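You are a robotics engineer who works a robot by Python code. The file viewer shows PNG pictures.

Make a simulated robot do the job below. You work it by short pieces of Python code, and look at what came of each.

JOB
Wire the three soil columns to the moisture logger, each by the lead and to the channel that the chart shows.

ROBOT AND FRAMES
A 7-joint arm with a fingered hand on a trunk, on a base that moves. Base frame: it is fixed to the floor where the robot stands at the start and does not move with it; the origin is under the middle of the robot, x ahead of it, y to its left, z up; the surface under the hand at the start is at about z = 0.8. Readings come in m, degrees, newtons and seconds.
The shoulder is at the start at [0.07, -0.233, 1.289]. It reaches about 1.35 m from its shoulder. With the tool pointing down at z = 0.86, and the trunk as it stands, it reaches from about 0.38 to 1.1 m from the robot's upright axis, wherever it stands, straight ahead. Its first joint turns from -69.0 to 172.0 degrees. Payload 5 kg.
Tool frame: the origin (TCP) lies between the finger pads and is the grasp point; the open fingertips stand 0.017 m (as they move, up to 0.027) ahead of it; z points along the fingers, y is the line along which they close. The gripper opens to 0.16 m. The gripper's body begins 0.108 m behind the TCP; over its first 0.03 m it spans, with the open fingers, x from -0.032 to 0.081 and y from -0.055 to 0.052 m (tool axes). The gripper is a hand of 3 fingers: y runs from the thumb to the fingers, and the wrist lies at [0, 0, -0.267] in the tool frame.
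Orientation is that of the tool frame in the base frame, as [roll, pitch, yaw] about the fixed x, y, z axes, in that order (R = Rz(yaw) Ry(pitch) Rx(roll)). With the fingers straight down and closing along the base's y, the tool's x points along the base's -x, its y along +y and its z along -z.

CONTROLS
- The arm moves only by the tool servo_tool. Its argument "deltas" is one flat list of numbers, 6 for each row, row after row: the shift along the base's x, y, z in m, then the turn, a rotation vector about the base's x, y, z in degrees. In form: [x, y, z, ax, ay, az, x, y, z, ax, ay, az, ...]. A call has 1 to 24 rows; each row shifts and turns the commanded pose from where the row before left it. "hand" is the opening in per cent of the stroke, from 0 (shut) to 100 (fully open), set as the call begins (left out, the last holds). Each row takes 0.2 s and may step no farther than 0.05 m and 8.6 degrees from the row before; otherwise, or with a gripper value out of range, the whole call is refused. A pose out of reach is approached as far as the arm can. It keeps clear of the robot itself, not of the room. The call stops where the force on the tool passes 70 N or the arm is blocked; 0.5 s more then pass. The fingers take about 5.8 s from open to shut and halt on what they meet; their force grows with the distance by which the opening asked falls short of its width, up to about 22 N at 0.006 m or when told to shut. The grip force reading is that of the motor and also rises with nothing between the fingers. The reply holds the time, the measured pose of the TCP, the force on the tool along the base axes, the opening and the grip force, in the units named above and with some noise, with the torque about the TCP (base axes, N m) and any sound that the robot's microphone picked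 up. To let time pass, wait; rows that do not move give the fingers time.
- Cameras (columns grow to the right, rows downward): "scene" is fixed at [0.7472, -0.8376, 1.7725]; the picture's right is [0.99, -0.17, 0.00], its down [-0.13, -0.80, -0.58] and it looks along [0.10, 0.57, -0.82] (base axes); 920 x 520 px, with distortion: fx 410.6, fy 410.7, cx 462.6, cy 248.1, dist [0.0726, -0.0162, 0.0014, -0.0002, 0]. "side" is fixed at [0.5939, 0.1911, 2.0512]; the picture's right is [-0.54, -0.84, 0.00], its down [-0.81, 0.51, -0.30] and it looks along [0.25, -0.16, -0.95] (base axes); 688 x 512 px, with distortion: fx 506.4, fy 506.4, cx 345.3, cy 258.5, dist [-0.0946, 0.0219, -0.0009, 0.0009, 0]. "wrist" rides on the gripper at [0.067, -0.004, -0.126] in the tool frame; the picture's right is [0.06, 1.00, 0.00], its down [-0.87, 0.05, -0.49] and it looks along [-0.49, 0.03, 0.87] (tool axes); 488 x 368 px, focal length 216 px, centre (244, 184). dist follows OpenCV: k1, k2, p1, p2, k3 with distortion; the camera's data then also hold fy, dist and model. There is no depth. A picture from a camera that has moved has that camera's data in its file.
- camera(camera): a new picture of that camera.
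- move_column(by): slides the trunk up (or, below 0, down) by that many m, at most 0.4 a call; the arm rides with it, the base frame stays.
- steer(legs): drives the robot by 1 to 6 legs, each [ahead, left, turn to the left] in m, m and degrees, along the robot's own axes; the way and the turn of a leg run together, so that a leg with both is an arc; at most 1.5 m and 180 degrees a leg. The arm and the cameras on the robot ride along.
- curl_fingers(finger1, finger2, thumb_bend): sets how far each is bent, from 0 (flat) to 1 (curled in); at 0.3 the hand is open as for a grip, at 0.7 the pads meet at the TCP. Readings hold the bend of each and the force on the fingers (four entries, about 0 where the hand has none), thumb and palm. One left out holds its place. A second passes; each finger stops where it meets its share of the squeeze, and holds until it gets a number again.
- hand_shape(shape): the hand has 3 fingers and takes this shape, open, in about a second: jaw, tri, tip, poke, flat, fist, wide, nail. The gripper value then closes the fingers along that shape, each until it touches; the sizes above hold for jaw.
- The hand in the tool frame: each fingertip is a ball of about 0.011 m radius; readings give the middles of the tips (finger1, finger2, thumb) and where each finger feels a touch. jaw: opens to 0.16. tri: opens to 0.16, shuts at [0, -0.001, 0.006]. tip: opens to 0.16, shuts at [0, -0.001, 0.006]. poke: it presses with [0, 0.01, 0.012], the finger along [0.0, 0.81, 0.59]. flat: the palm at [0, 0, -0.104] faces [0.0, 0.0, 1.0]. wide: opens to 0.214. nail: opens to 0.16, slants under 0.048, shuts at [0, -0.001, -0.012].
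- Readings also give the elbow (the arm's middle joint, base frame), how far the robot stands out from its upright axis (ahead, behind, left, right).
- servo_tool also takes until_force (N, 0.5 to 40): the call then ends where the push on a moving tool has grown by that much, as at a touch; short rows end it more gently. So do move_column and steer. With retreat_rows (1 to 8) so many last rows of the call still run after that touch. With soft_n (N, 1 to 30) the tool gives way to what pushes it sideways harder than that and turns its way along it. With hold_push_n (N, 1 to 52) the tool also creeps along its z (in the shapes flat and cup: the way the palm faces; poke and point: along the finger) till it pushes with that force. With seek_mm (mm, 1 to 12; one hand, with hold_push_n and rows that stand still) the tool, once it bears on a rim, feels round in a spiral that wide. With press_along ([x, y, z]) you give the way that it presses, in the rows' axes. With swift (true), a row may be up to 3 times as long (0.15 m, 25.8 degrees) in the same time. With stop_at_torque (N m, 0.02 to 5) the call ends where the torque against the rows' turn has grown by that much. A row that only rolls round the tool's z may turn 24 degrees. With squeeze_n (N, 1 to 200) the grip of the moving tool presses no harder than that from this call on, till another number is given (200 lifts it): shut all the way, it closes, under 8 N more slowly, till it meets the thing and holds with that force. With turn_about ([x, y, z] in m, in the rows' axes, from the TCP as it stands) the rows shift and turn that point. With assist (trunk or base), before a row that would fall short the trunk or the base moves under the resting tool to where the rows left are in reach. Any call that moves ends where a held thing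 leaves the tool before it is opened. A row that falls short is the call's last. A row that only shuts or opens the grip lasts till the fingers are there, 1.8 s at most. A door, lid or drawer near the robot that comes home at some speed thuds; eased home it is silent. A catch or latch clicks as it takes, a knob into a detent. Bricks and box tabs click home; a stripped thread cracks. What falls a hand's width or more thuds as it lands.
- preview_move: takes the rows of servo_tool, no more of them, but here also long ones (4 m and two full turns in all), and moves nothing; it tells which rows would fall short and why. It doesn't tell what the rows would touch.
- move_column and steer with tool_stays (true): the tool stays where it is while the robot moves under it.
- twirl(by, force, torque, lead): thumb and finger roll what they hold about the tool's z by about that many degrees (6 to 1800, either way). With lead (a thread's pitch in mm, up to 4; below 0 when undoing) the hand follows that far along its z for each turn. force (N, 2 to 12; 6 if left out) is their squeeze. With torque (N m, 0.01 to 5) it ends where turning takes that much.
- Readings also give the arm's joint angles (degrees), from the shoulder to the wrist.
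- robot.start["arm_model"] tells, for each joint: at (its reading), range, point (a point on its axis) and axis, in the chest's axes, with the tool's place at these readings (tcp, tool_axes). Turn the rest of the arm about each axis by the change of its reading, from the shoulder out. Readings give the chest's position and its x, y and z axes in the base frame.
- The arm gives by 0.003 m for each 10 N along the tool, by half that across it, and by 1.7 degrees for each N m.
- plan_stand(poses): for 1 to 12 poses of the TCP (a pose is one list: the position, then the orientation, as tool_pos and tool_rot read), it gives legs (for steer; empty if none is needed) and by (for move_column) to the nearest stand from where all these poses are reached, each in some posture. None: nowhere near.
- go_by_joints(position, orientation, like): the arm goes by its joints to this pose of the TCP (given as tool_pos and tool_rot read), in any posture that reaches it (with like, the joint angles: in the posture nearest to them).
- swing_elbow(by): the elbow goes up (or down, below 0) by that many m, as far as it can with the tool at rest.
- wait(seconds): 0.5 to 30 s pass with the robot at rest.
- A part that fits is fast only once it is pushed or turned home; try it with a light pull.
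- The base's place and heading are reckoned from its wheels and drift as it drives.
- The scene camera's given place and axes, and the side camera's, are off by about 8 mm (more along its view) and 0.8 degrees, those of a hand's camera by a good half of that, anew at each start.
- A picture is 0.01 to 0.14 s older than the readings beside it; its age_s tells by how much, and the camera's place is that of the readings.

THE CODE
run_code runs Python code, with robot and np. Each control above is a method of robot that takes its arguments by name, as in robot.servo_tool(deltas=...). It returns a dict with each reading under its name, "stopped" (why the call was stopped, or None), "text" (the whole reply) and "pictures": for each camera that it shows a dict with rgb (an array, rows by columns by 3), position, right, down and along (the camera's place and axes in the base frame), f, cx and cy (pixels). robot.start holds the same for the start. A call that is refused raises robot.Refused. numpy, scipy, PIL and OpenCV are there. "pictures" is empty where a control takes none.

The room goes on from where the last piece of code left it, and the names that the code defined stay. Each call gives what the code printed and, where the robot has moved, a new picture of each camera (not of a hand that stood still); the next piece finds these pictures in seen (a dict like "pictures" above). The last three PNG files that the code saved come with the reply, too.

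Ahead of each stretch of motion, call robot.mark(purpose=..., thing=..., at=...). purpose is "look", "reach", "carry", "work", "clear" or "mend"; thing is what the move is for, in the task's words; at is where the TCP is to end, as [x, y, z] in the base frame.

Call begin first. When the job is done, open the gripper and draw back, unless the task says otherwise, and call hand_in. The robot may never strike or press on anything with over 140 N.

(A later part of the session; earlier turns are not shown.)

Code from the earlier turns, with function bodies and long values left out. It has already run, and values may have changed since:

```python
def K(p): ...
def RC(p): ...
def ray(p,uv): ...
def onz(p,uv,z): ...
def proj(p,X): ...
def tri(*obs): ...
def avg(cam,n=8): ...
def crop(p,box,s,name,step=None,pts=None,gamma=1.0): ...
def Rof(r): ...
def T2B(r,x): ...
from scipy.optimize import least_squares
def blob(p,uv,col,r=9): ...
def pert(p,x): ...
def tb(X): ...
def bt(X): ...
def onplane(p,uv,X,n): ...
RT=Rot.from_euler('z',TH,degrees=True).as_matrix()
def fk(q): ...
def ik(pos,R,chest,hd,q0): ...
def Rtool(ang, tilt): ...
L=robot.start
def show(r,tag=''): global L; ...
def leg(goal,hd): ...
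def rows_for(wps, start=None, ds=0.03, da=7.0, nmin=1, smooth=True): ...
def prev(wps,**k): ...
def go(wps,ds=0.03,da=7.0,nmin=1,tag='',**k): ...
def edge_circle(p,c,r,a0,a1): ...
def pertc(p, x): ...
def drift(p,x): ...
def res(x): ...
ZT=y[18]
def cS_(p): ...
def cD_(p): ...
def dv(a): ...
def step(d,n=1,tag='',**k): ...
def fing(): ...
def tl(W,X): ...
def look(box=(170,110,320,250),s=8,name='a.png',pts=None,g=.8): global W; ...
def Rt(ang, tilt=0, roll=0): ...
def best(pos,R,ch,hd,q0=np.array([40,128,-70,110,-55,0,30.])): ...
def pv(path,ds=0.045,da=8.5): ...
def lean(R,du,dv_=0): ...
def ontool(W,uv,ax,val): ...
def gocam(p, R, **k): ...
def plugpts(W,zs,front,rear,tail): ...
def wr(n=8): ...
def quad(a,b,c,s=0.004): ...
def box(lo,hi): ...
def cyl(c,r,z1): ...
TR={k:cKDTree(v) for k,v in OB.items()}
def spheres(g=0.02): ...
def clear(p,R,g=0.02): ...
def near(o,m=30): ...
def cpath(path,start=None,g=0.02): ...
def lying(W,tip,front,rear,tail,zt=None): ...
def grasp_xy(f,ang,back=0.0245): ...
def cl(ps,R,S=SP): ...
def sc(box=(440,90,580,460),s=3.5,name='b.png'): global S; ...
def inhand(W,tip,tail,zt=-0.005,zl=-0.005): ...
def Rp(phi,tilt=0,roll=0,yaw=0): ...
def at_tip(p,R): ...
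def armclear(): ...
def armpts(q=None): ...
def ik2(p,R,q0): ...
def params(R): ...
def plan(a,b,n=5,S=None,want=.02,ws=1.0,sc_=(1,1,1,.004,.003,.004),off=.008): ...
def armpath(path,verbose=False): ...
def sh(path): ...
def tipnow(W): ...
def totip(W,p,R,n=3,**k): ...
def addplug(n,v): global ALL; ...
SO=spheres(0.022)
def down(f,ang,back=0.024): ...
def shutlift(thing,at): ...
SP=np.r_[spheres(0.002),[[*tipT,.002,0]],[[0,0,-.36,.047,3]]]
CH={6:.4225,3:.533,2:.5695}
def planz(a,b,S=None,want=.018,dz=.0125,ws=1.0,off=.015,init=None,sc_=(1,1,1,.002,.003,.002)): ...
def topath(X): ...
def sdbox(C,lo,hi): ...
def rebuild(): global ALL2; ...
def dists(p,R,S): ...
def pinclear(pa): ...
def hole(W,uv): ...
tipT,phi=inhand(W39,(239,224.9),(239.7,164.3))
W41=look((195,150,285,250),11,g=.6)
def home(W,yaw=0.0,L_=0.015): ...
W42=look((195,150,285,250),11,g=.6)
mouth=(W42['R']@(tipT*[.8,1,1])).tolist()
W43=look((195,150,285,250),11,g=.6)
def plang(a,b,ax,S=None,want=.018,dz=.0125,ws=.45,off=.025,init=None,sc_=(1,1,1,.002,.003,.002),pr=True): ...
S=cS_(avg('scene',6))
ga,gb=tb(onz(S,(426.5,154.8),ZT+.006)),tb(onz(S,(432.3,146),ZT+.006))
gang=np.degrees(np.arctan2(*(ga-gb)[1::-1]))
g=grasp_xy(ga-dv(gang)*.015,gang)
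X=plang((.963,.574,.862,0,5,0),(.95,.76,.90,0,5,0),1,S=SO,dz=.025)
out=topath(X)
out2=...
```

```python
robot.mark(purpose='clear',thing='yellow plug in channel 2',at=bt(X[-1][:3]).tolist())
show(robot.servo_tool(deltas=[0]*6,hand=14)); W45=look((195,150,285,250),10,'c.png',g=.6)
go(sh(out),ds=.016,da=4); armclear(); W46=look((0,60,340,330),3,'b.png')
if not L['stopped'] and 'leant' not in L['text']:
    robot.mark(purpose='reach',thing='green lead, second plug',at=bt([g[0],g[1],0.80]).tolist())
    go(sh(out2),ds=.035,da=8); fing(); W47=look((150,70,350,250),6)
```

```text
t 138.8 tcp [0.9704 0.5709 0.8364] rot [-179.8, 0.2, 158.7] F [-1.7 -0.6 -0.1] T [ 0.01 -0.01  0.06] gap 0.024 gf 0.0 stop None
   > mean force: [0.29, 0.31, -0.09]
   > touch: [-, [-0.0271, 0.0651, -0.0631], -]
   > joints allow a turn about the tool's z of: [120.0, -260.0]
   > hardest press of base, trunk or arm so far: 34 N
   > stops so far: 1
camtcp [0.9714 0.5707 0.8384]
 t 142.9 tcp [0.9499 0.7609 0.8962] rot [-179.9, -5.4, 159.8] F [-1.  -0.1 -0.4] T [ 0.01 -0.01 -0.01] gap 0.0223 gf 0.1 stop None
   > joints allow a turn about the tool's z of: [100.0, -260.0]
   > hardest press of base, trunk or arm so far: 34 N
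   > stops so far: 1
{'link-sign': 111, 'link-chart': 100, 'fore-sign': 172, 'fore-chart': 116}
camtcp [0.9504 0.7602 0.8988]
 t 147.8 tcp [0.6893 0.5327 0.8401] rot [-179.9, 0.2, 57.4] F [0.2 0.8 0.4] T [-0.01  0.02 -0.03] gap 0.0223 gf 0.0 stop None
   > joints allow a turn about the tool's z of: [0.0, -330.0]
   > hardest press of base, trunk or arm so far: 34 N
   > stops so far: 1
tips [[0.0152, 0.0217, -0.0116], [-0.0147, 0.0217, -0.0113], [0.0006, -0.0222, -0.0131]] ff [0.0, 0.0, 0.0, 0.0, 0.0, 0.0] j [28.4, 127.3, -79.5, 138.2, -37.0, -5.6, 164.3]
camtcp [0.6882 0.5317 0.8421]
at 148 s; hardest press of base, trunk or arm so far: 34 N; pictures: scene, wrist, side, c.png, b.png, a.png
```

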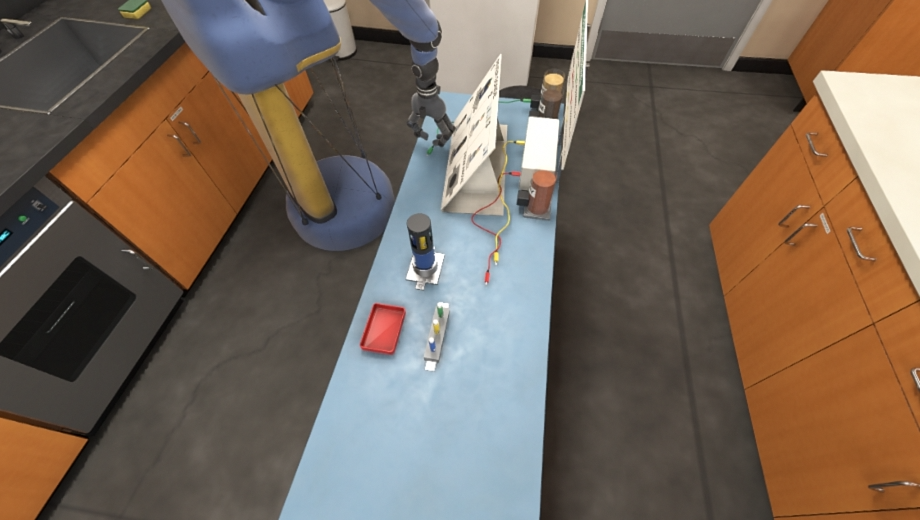

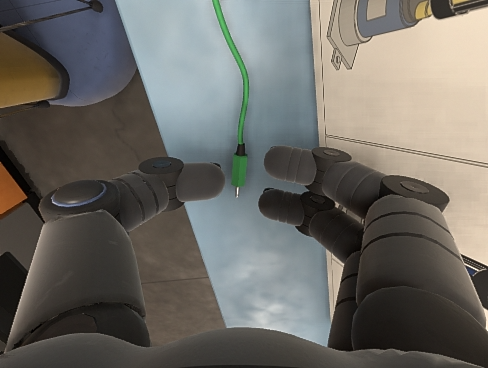

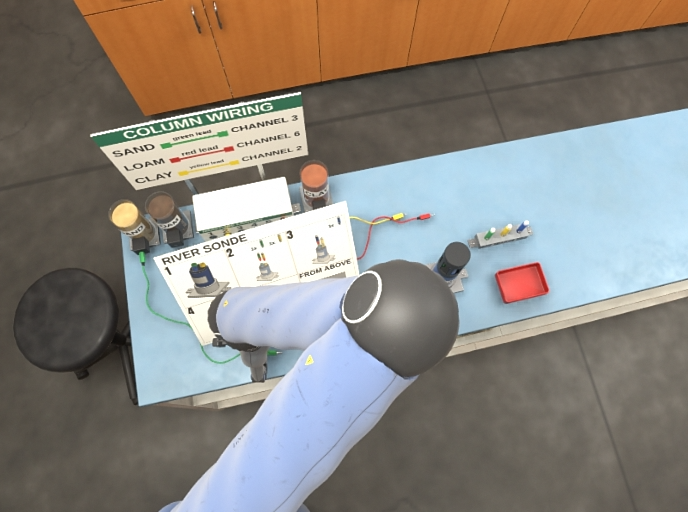

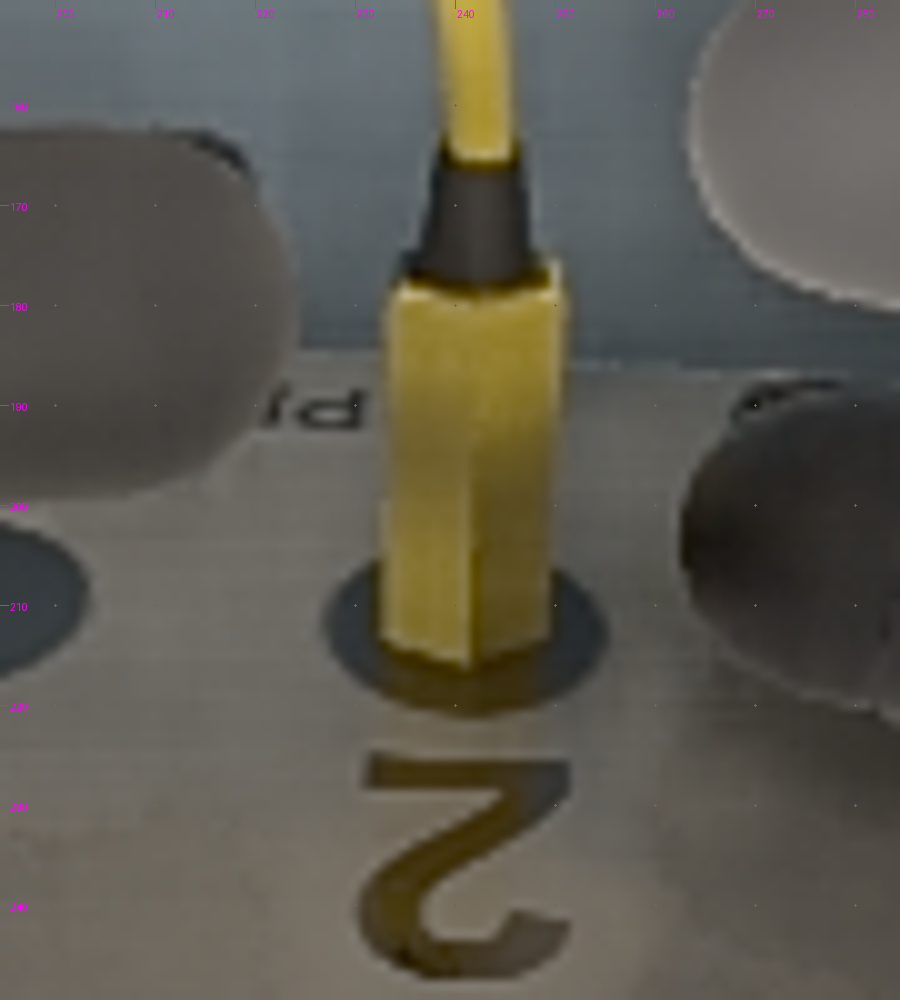

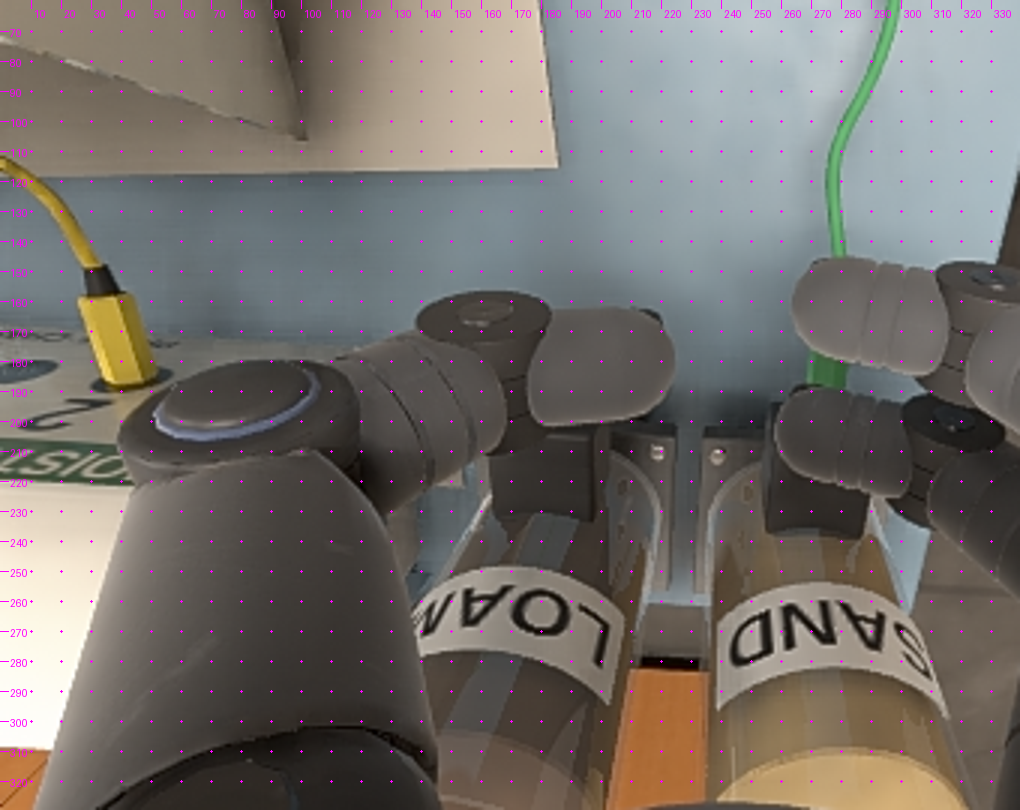

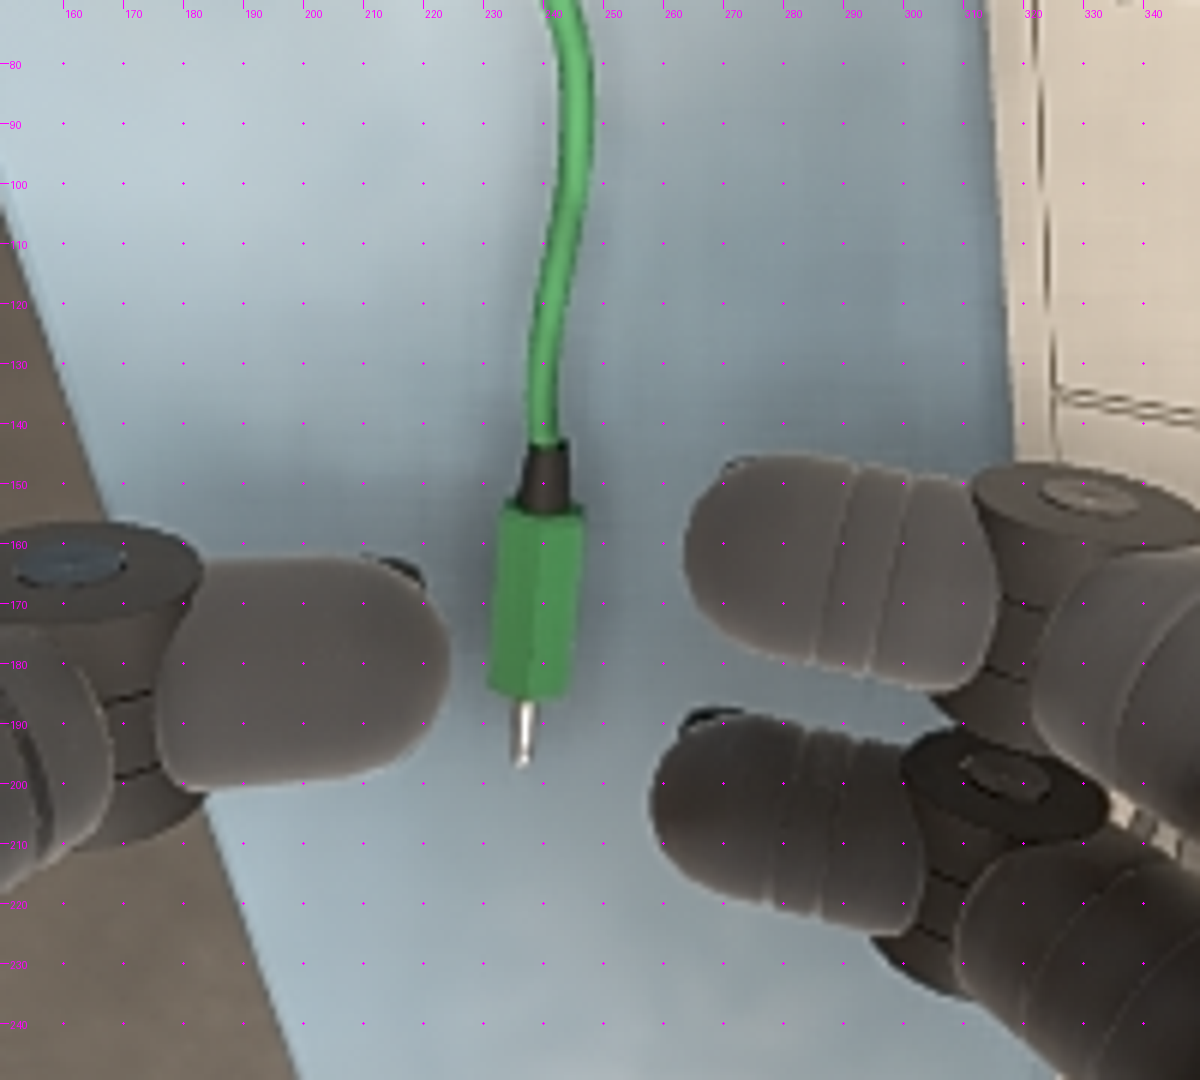

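```python
W=W47; f,ang=lying(W47,(236.2,197.5),(237,186),(239.7,156.3),(241,143))
gg=grasp_xy(f,ang+4,.025); print(near(clear((gg[0],gg[1],.802),Rt(ang+4),.022)),'sign edge',tb(onz(W47,(318,140),.809)))
down(f,ang+4,.025); W48=look(name='b.png',s=5)
if W48['tcp'][2]<0.804:
    shutlift('green lead plug to logger channel 3',[.972,.533,.837]); W49=look()
```

```text
len 0.0515 0.027 front [0.6793 0.5076 0.8091] ang -103.53321747859599
{'sign': (7, 'finger'), 'base': (8, 'finger'), 'table': (0, 'thumb')} sign edge [0.7477 0.5361 0.809 ]
 t 148.8 tcp [0.6869 0.5328 0.8071] rot [-180.0, -0.1, 60.4] F [-0.1 -0.1 -0.8] T [0.03 0.05 0.01] gap 0.0223 gf 0.0 stop None
   > joints allow a turn about the tool's z of: [10.0, -330.0]
   > hardest press of base, trunk or arm so far: 34 N
   > stops so far: 1
 t 150.5 tcp [0.6855 0.5329 0.7987] rot [-180.0, -0.1, 60.4] F [-0.5 -0.7  1.2] T [-0.02  0.02  0.01] gap 0.0224 gf 0.1 stop stopped in row 6: the force on the tool changed by as much as was asked; the commanded pose now lies on the row's line, as far along as the tool got
   > touch: [[0.0149, 0.0202, -0.0011], [-0.0145, 0.0197, -0.0008], [-0.0002, -0.0235, -0.0014]]
   > joints allow a turn about the tool's z of: [10.0, -330.0]
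   > hardest press of base, trunk or arm so far: 34 N
   > stops so far: 1
   > stopped in row 6: the force on the tool changed by as much as was asked; the commanded pose now lies on the row's line, as far along as the tool got
tips [[0.0152, 0.0217, -0.0116], [-0.0146, 0.022, -0.012], [0.0006, -0.0222, -0.0131]] ff [0.4, 0.5, 0.0, 0.0, 0.5, 0.0] j [28.1, 123.2, -83.2, 136.5, -34.3, -9.5, 160.3]
camtcp [0.6855 0.5299 0.8022]
 t 152.7 tcp [0.684  0.5333 0.7984] rot [-180.0, -0.1, 60.4] F [-0.5 -0.3  2. ] T [-0.03 -0.01 -0.02] gap 0.005 gf 5.6 stop None
   > mean force: [0.46, -0.7, 2.4]
   > touch: [[0.0096, 0.0031, -0.0091], [-0.0141, 0.004, -0.0084], [-0.0002, -0.006, -0.0086]]
   > joints allow a turn about the tool's z of: [10.0, -330.0]
   > hardest press of base, trunk or arm so far: 34 N
   > stops so far: 1
tips [[0.0152, 0.01, -0.0128], [-0.0144, 0.0122, -0.0123], [0.0002, -0.015, -0.0136]] ff [1.0, 3.6, 0.0, 0.0, 3.9, 0.1] j [28.0, 123.1, -83.1, 136.6, -34.3, -9.6, 160.3]
 t 153.9 tcp [0.6839 0.5327 0.8294] rot [-180.0, -0.1, 60.4] F [-0.4 -0.1 -0.2] T [-0.01  0.02  0.  ] gap 0.0023 gf 5.5 stop None
   > touch: [[0.0085, 0.0036, -0.0051], [-0.0131, 0.003, -0.006], [-0.0026, -0.0061, -0.0058]]
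   > joints allow a turn about the tool's z of: [10.0, -330.0]
   > hardest press of base, trunk or arm so far: 34 N
   > stops so far: 1
tips [[0.0146, 0.01, -0.0118], [-0.0152, 0.0102, -0.0117], [-0.0001, -0.0141, -0.0133]] ff [1.8, 2.2, 0.0, 0.0, 4.0, 0.0] j [28.1, 126.5, -80.6, 138.1, -35.8, -6.8, 161.1]
camtcp [0.6843 0.5297 0.8317]
at 154 s; hardest press of base, trunk or arm so far: 34 N; pictures: scene, wrist, side, b.png, a.png
```

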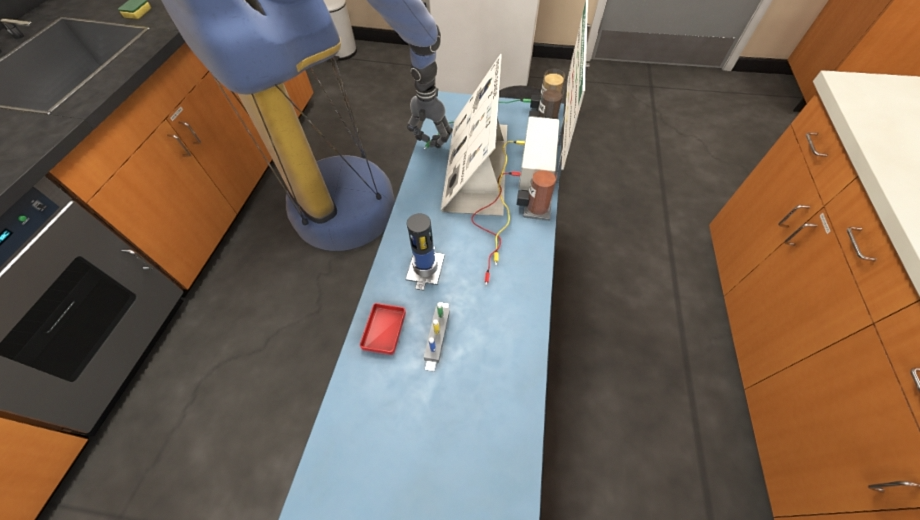

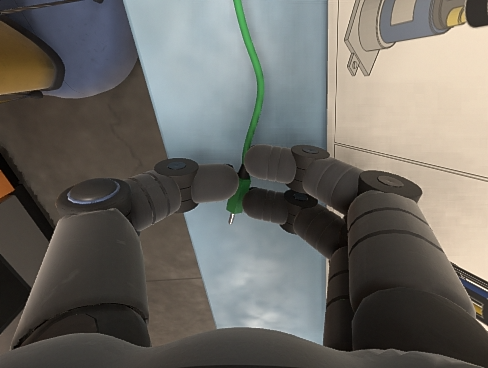

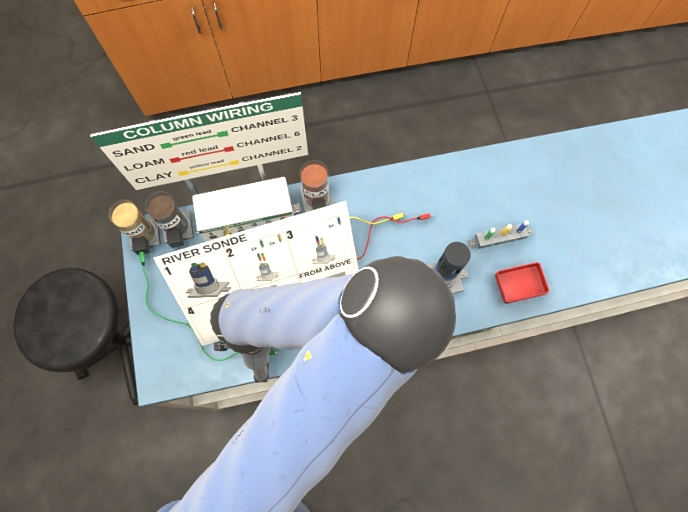

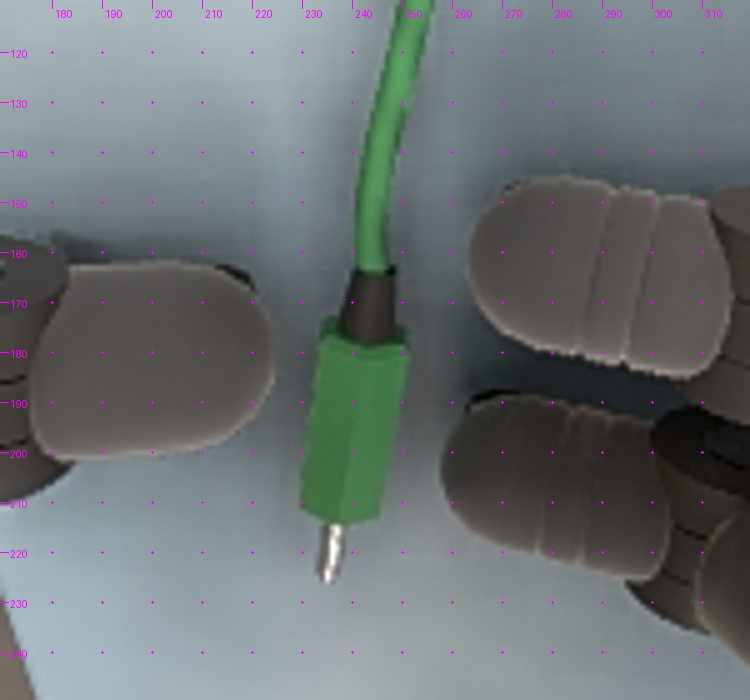

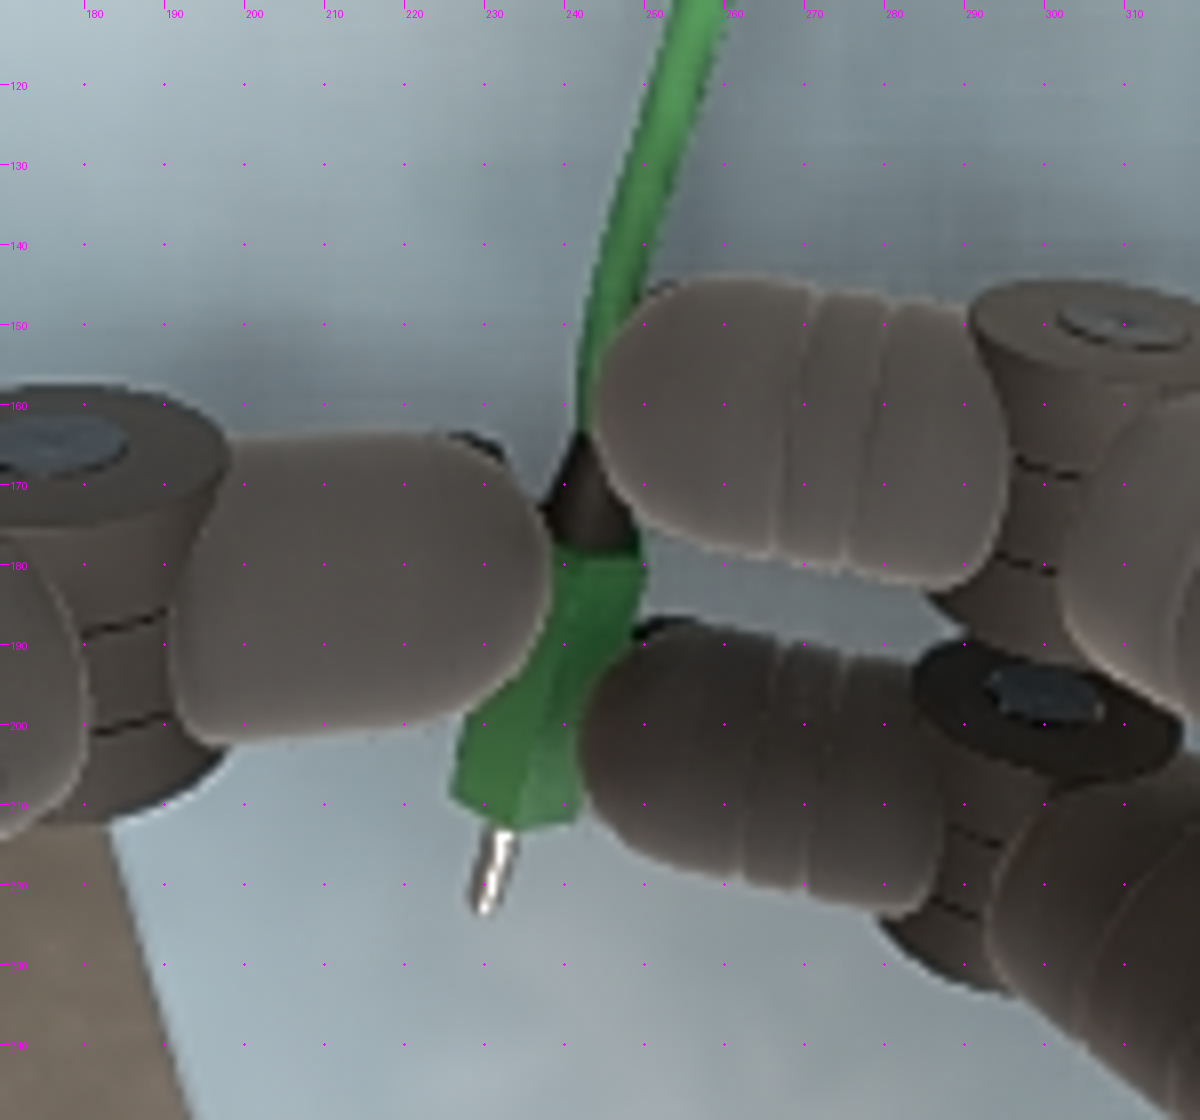

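```python
tipT,phi=inhand(W49,(229.8,223.8),(244.7,163.5))
SP=np.r_[spheres(0.002),[[*tipT,.002,0]],[[0,0,-.36,.047,3]]]
for rl in (-15,-20,-25,-30):
    print(rl,near(clear(*at_tip((.989,CH[3],.847),Rp(phi,8,rl)),.002),22),near(clear(*at_tip((.996,CH[3],.843),Rp(phi,1.5,rl)),.002),22),near(clear(*at_tip((1.012,CH[3],.843),Rp(phi,0,rl)),.002),22),near(clear(*at_tip((1.012,CH[3],.843),Rp(phi,0,rl)),.02),8))
path=[((0.70,0.61,0.96),lean(Rt(-88),5)),((0.75,0.74,1.0),lean(Rt(-55),8)),((0.86,0.80,1.0),lean(Rt(-15),3)),((0.94,0.78,0.96),Rt(5,3))]
cpath(path,g=.002)
if pv(path):
    go(sh(path),ds=.025,da=7); fing(); W50=look(s=5); sc((420,50,570,200),6)
```

```text
tip [-0.04   -0.0074 -0.005 ] tail [ 0.0099  0.0002 -0.005 ] phi 8.620403175496705 len 0.05045589536638873
-15 {'sign': (7, 'cam'), 'logger': (20, 'thumb'), 'p2': (10, 'finger')} {'sign': (7, 'cam'), 'logger': (18, 'thumb'), 'p2': (4, 'finger')} {'sign': (19, 'cam'), 'logger': (3, 'thumb'), 'p2': (3, 'finger')} {'logger': (2, 'thumb'), 'p2': (1, 'finger')}
-20 {'sign': (7, 'cam'), 'logger': (20, 'thumb'), 'p2': (12, 'finger')} {'sign': (8, 'cam'), 'logger': (18, 'thumb'), 'p6': (20, 'thumb'), 'p2': (6, 'finger')} {'sign': (19, 'wrist'), 'logger': (3, 'thumb'), 'p6': (19, 'thumb'), 'p2': (6, 'finger')} {'logger': (2, 'thumb'), 'p2': (4, 'finger')}
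-25 {'sign': (9, 'cam'), 'logger': (21, 'thumb'), 'p6': (19, 'thumb'), 'p2': (15, 'finger')} {'sign': (6, 'wrist'), 'logger': (18, 'thumb'), 'base': (21, 'thumb'), 'p6': (14, 'thumb'), 'p2': (9, 'finger')} {'sign': (14, 'wrist'), 'logger': (3, 'thumb'), 'p6': (14, 'thumb'), 'p2': (8, 'finger'), 'table': (21, 'thumb')} {'logger': (2, 'thumb'), 'p2': (7, 'finger')}
-30 {'sign': (10, 'cam'), 'logger': (21, 'thumb'), 'p6': (14, 'thumb'), 'p2': (17, 'finger')} {'sign': (1, 'wrist'), 'logger': (18, 'thumb'), 'base': (18, 'thumb'), 'p6': (10, 'thumb'), 'p2': (11, 'finger'), 'table': (18, 'thumb')} {'sign': (10, 'wrist'), 'logger': (3, 'thumb'), 'p6': (10, 'thumb'), 'p2': (11, 'finger'), 'table': (17, 'thumb')} {'logger': (2, 'thumb'), 'p6': (4, 'thumb')}
   sign (19, 'thumb', [0.893, 0.792, 0.984])
   table (27, 'thumb', [0.684, 0.533, 0.829])
every row is in reach
 t 159.7 tcp [0.941  0.7812 0.9582] rot [179.5, -2.8, 164.9] F [-0.2  0.   0. ] T [-0.01 -0.   -0.02] gap 0.0017 gf 8.1 stop None
   > touch: [[0.0092, 0.0031, -0.0043], [-0.013, 0.0028, -0.0059], [-0.0037, -0.0055, -0.0046]]
   > joints allow a turn about the tool's z of: [100.0, -250.0]
   > hardest press of base, trunk or arm so far: 34 N
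   > stops so far: 1
tips [[0.0146, 0.0094, -0.0112], [-0.0149, 0.0096, -0.0108], [-0.0001, -0.0141, -0.0133]] ff [2.3, 4.2, 0.0, 0.0, 7.1, 0.1] j [-12.0, 124.0, -16.0, 112.1, -51.0, 22.9, 73.2]
camtcp [0.9412 0.7797 0.9608]
at 160 s; hardest press of base, trunk or arm so far: 34 N; pictures: scene, wrist, side, a.png, b.png
```

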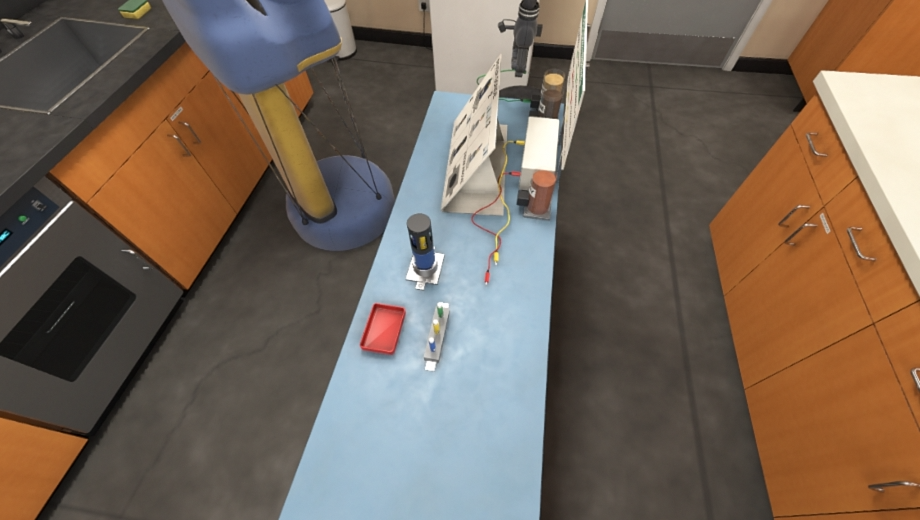

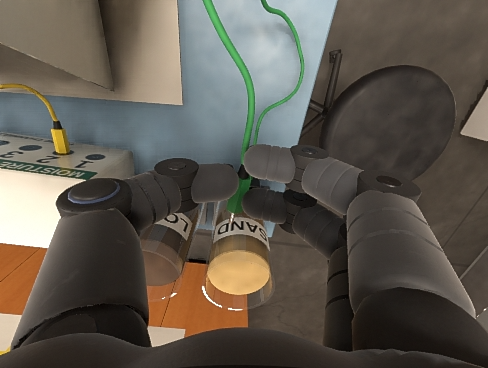

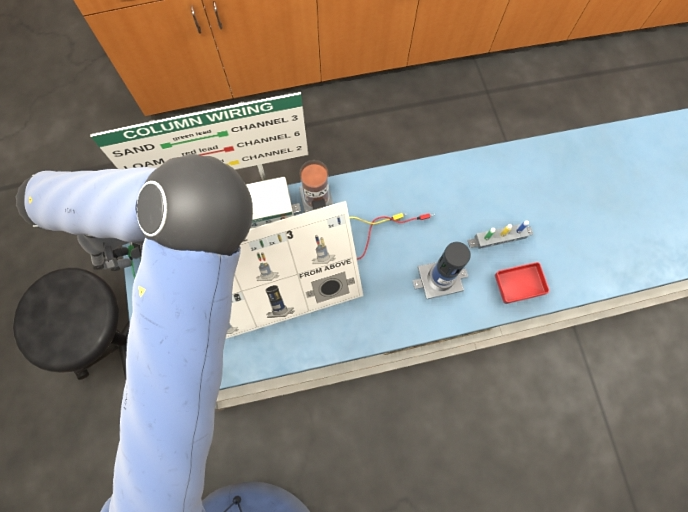

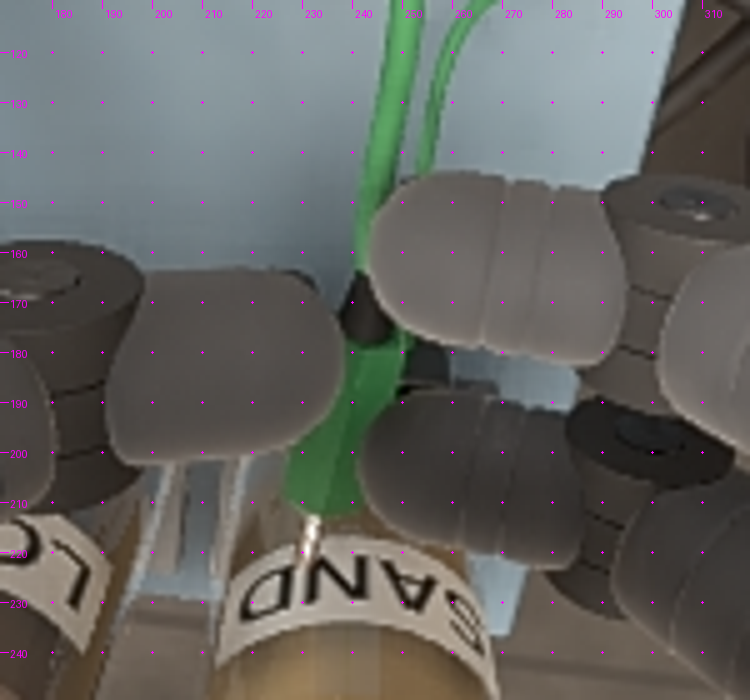

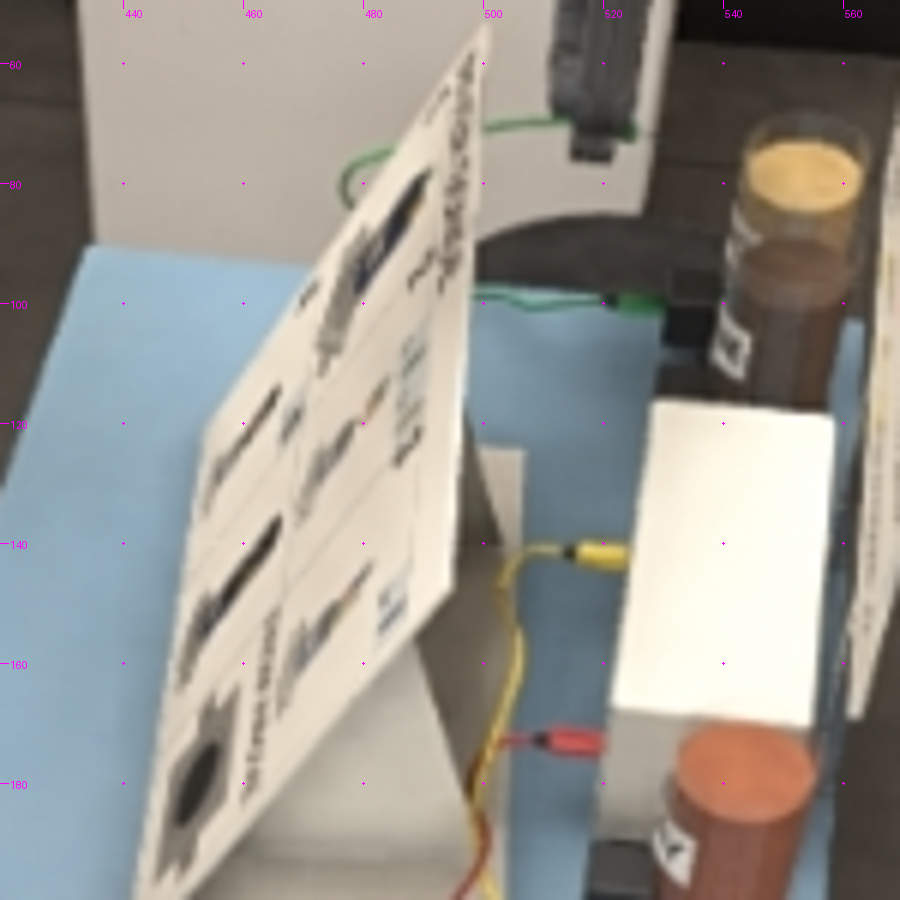

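```python
W=W50; tipT,phi=inhand(W50,(229.6,223.7),(244.5,163.3))
p1,R1=at_tip((.990,CH[3],.848),Rp(phi,9,-20))
X=plang((.946,.735,.885,5,8,0),(*p1,phi,9,-20),1,dz=.02,ws=.6); pa=topath(X)
cpath(pa,g=.002); pinclear(pa); fin=[at_tip((.996,CH[3],.843),Rp(phi,1.5,-20)),at_tip((1.012,CH[3],.843),Rp(phi,0,-20))]; armpath(pa+fin,True); pv(pa+fin)
```

```text
tip [-0.0399 -0.0075 -0.005 ] tail [ 0.0101  0.0001 -0.005 ] phi 8.631042456897763 len 0.050501884758093245
[[  0.946   0.735   0.885   5.      8.      0.   ]
 [  0.944   0.715   0.873   1.378  12.286   2.706]
 [  0.942   0.695   0.864  -0.808  13.977   0.234]
 [  0.942   0.675   0.859  -2.494  14.105  -6.321]
 [  0.942   0.655   0.858  -4.041  14.442 -15.585]
 [  0.942   0.636   0.862  -5.151  15.572 -26.319]
 [  0.943   0.616   0.872  -5.216  17.319 -36.674]
 [  0.946   0.596   0.881  -4.563  18.691 -43.688]
 [  0.946   0.576   0.882  -2.777  18.894 -44.152]
 [  0.943   0.556   0.864   1.355  17.222 -35.871]
 [  0.949   0.536   0.85    8.631   9.    -20.   ]] 0.0009501099653821869
   sign (9, 'cam', [0.949, 0.537, 0.851])
   g2 (16, 'thumb', [0.942, 0.647, 0.86])
   logger (16, 'finger', [0.943, 0.62, 0.87])
   loam (21, 'palm', [0.942, 0.695, 0.864])
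   base (31, 'thumb', [0.947, 0.543, 0.855])
   p6 (26, 'thumb', [0.948, 0.54, 0.853])
   p2 (14, 'finger', [0.949, 0.537, 0.851])
   table (34, 'thumb', [0.949, 0.536, 0.85])
pin 0.0072308924327473285
forearm axis to (chart,sign): [(211, 266), (203, 258), (188, 241), (174, 225), (161, 209), (149, 194), (133, 189), (124, 179), (122, 171), (123, 165), (126, 158), (129, 150), (132, 141), (136, 130), (139, 119), (144, 107), (148, 93), (151, 82), (151, 82), (148, 90), (147, 97), (148, 106), (149, 113), (152, 118), (156, 123), (172, 115), (180, 110), (175, 109)] end q [  9. 119. -68. 100. -12.  31.  50.]
every row is in reach
at 160 s; hardest press of base, trunk or arm so far: 34 N; pictures: scene, wrist, side
```

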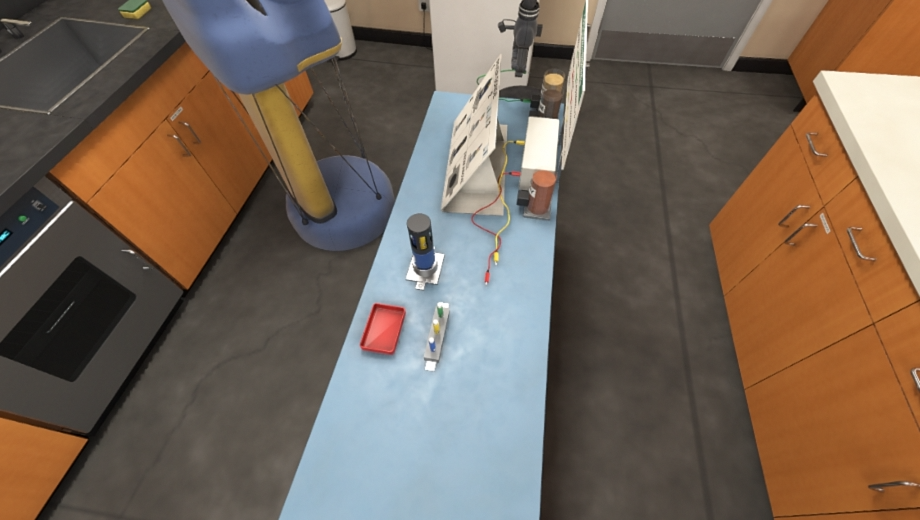

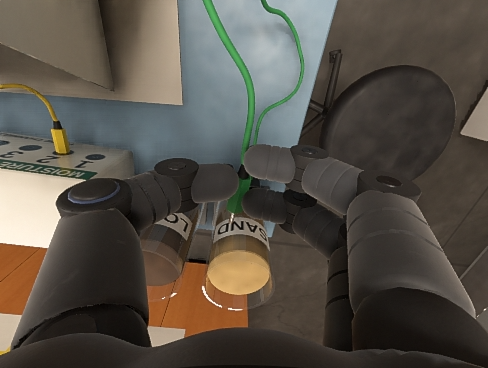

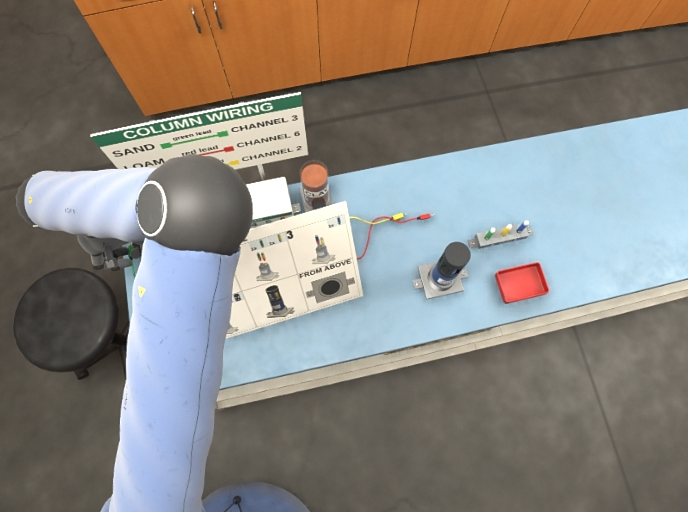

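```python
X=[(.945,.745,.89,6,8,0),(.944,.715,.873,4,12.5,2),(.944,.68,.866,3,14.5,2),(.945,.63,.866,3,15,0),(.945,.59,.868,3,15.5,-5),(.946,.555,.866,5,15,-14),(.947,.54,.858,7,12.5,-19),(*p1,phi,9,-20)]
pa=topath(X); cpath(pa[:-2],g=.002); print(); cpath(pa,g=.002); pinclear(pa); armpath(pa+fin); 
for p,R in pa: print(p,near(clear(p,R,.002),20))
ok=pv(pa+fin)
```

```text
sign (10, 'cam', [0.946, 0.56, 0.866])
   g2 (19, 'finger', [0.945, 0.608, 0.867])
   chart (30, 'wrist', [0.945, 0.589, 0.868])
   logger (21, 'finger', [0.945, 0.589, 0.868])
   loam (22, 'palm', [0.944, 0.677, 0.866])
   p2 (16, 'finger', [0.946, 0.56, 0.866])

   sign (9, 'cam', [0.947, 0.547, 0.862])
   g2 (19, 'finger', [0.945, 0.604, 0.867])
   chart (30, 'wrist', [0.945, 0.594, 0.868])
   logger (18, 'thumb', [0.949, 0.536, 0.85])
   loam (22, 'palm', [0.944, 0.683, 0.867])
   base (31, 'thumb', [0.949, 0.536, 0.85])
   p6 (26, 'thumb', [0.949, 0.536, 0.85])
   p2 (14, 'finger', [0.949, 0.536, 0.85])
   table (34, 'thumb', [0.949, 0.536, 0.85])
pin 0.0072308924327473285
forearm axis to (chart,sign): [114 110] end q [ 15. 118. -69. 100. -17.  31.  48.]
[0.945 0.745 0.89 ] {}
[0.944 0.715 0.873] {'sign': (15, 'cam')}
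[0.944 0.68  0.866] {'sign': (18, 'cam')}
[0.945 0.63  0.866] {'sign': (16, 'cam')}
[0.945 0.59  0.868] {'sign': (12, 'cam'), 'p2': (19, 'thumb')}
[0.946 0.555 0.866] {'sign': (10, 'cam'), 'p2': (16, 'finger')}
[0.947 0.54  0.858] {'sign': (9, 'cam'), 'p2': (17, 'finger')}
[0.9493 0.5361 0.8502] {'sign': (9, 'cam'), 'logger': (18, 'thumb'), 'p2': (14, 'finger')}
every row is in reach
at 160 s; hardest press of base, trunk or arm so far: 34 N; pictures: scene, wrist, side
```

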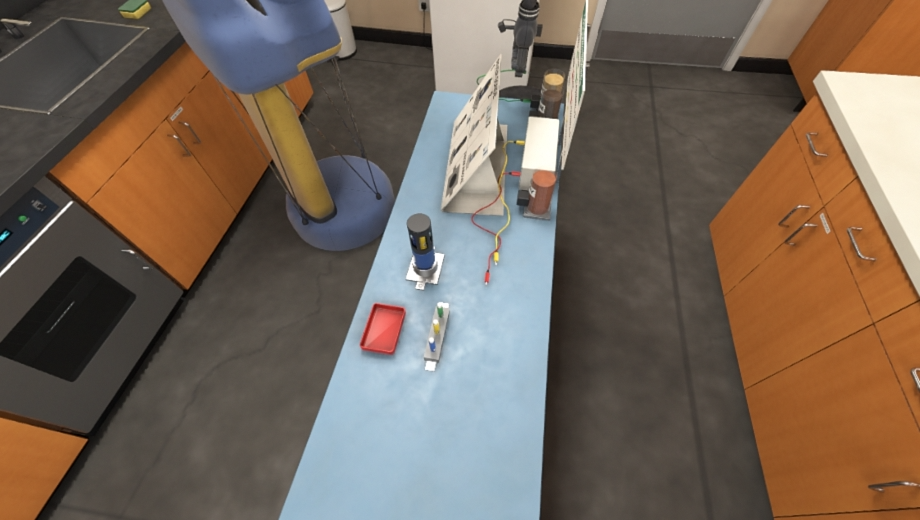

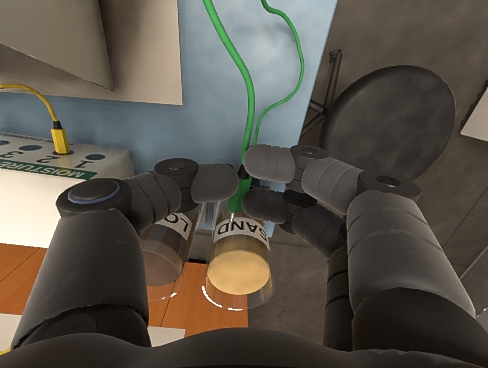

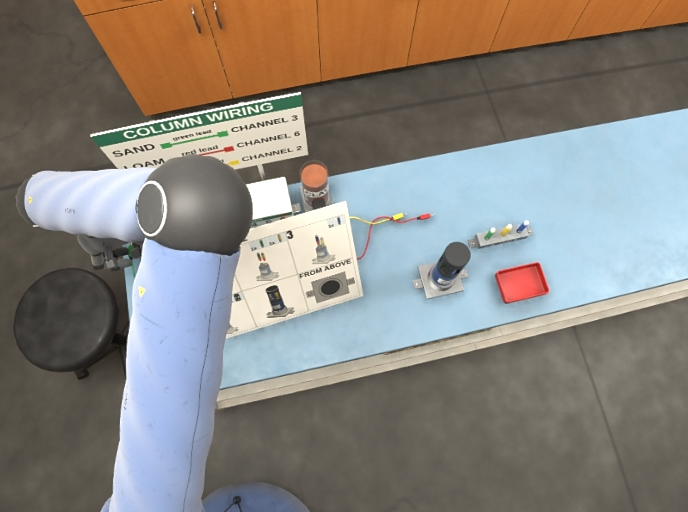

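```python
OFF=np.array([0,0.0005,-0.002]); XCH3=X
go(sh(pa[:3]),ds=.016,da=3); armclear(); fing(); W51=look((100,100,400,300),4,'c.png')
if not L['stopped'] and 'leant' not in L['text'] and L['joint angles'][5]>15:
    go(sh(pa[3:]),ds=.012,da=4,until_force=5); armclear(); fing(); W52=look((170,140,310,290),8,g=.65); sc((440,70,570,200),6)
```

```text
t 162.4 tcp [0.9445 0.6793 0.8651] rot [-178.3, -14.7, 162.9] F [ 0.  -0.4  0.1] T [ 0.03 -0.01  0.01] gap 0.0017 gf 8.1 stop None
   > touch: [[0.0094, 0.0025, -0.005], [-0.0132, 0.0032, -0.0055], [-0.0035, -0.0061, -0.0052]]
   > joints allow a turn about the tool's z of: [120.0, -260.0]
   > hardest press of base, trunk or arm so far: 34 N
   > stops so far: 1
{'link-sign': 93, 'link-chart': 62, 'fore-sign': 131, 'fore-chart': 74}
tips [[0.0146, 0.0094, -0.0112], [-0.0149, 0.0096, -0.0108], [-0.0001, -0.0141, -0.0133]] ff [2.5, 4.2, 0.1, 0.0, 7.1, 0.0] j [-19.2, 118.8, -22.1, 102.2, -51.2, 30.5, 62.9]
camtcp [0.9456 0.678  0.8665]
 t 168.8 tcp [0.9498 0.5366 0.8469] rot [158.8, -6.2, 167.5] F [ 0.   0.5 -0.1] T [0.04 0.05 0.  ] gap 0.0017 gf 8.1 stop None
   > touch: [[0.0089, 0.0028, -0.0059], [-0.0129, 0.0029, -0.0065], [-0.0041, -0.0059, -0.0051]]
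   > joints allow a turn about the tool's z of: [140.0, -260.0]
   > hardest press of base, trunk or arm so far: 34 N
   > stops so far: 1
{'link-sign': 43, 'link-chart': 84, 'fore-sign': 80, 'fore-chart': 110}
tips [[0.0146, 0.0094, -0.0112], [-0.0149, 0.0096, -0.0108], [-0.0001, -0.0141, -0.0133]] ff [2.2, 4.2, 0.1, 0.0, 7.4, 0.1] j [13.3, 117.6, -66.3, 98.8, -24.1, 38.9, 48.5]
camtcp [0.9506 0.5364 0.8494]
at 169 s; hardest press of base, trunk or arm so far: 34 N; pictures: scene, wrist, side, c.png, a.png, b.png
```

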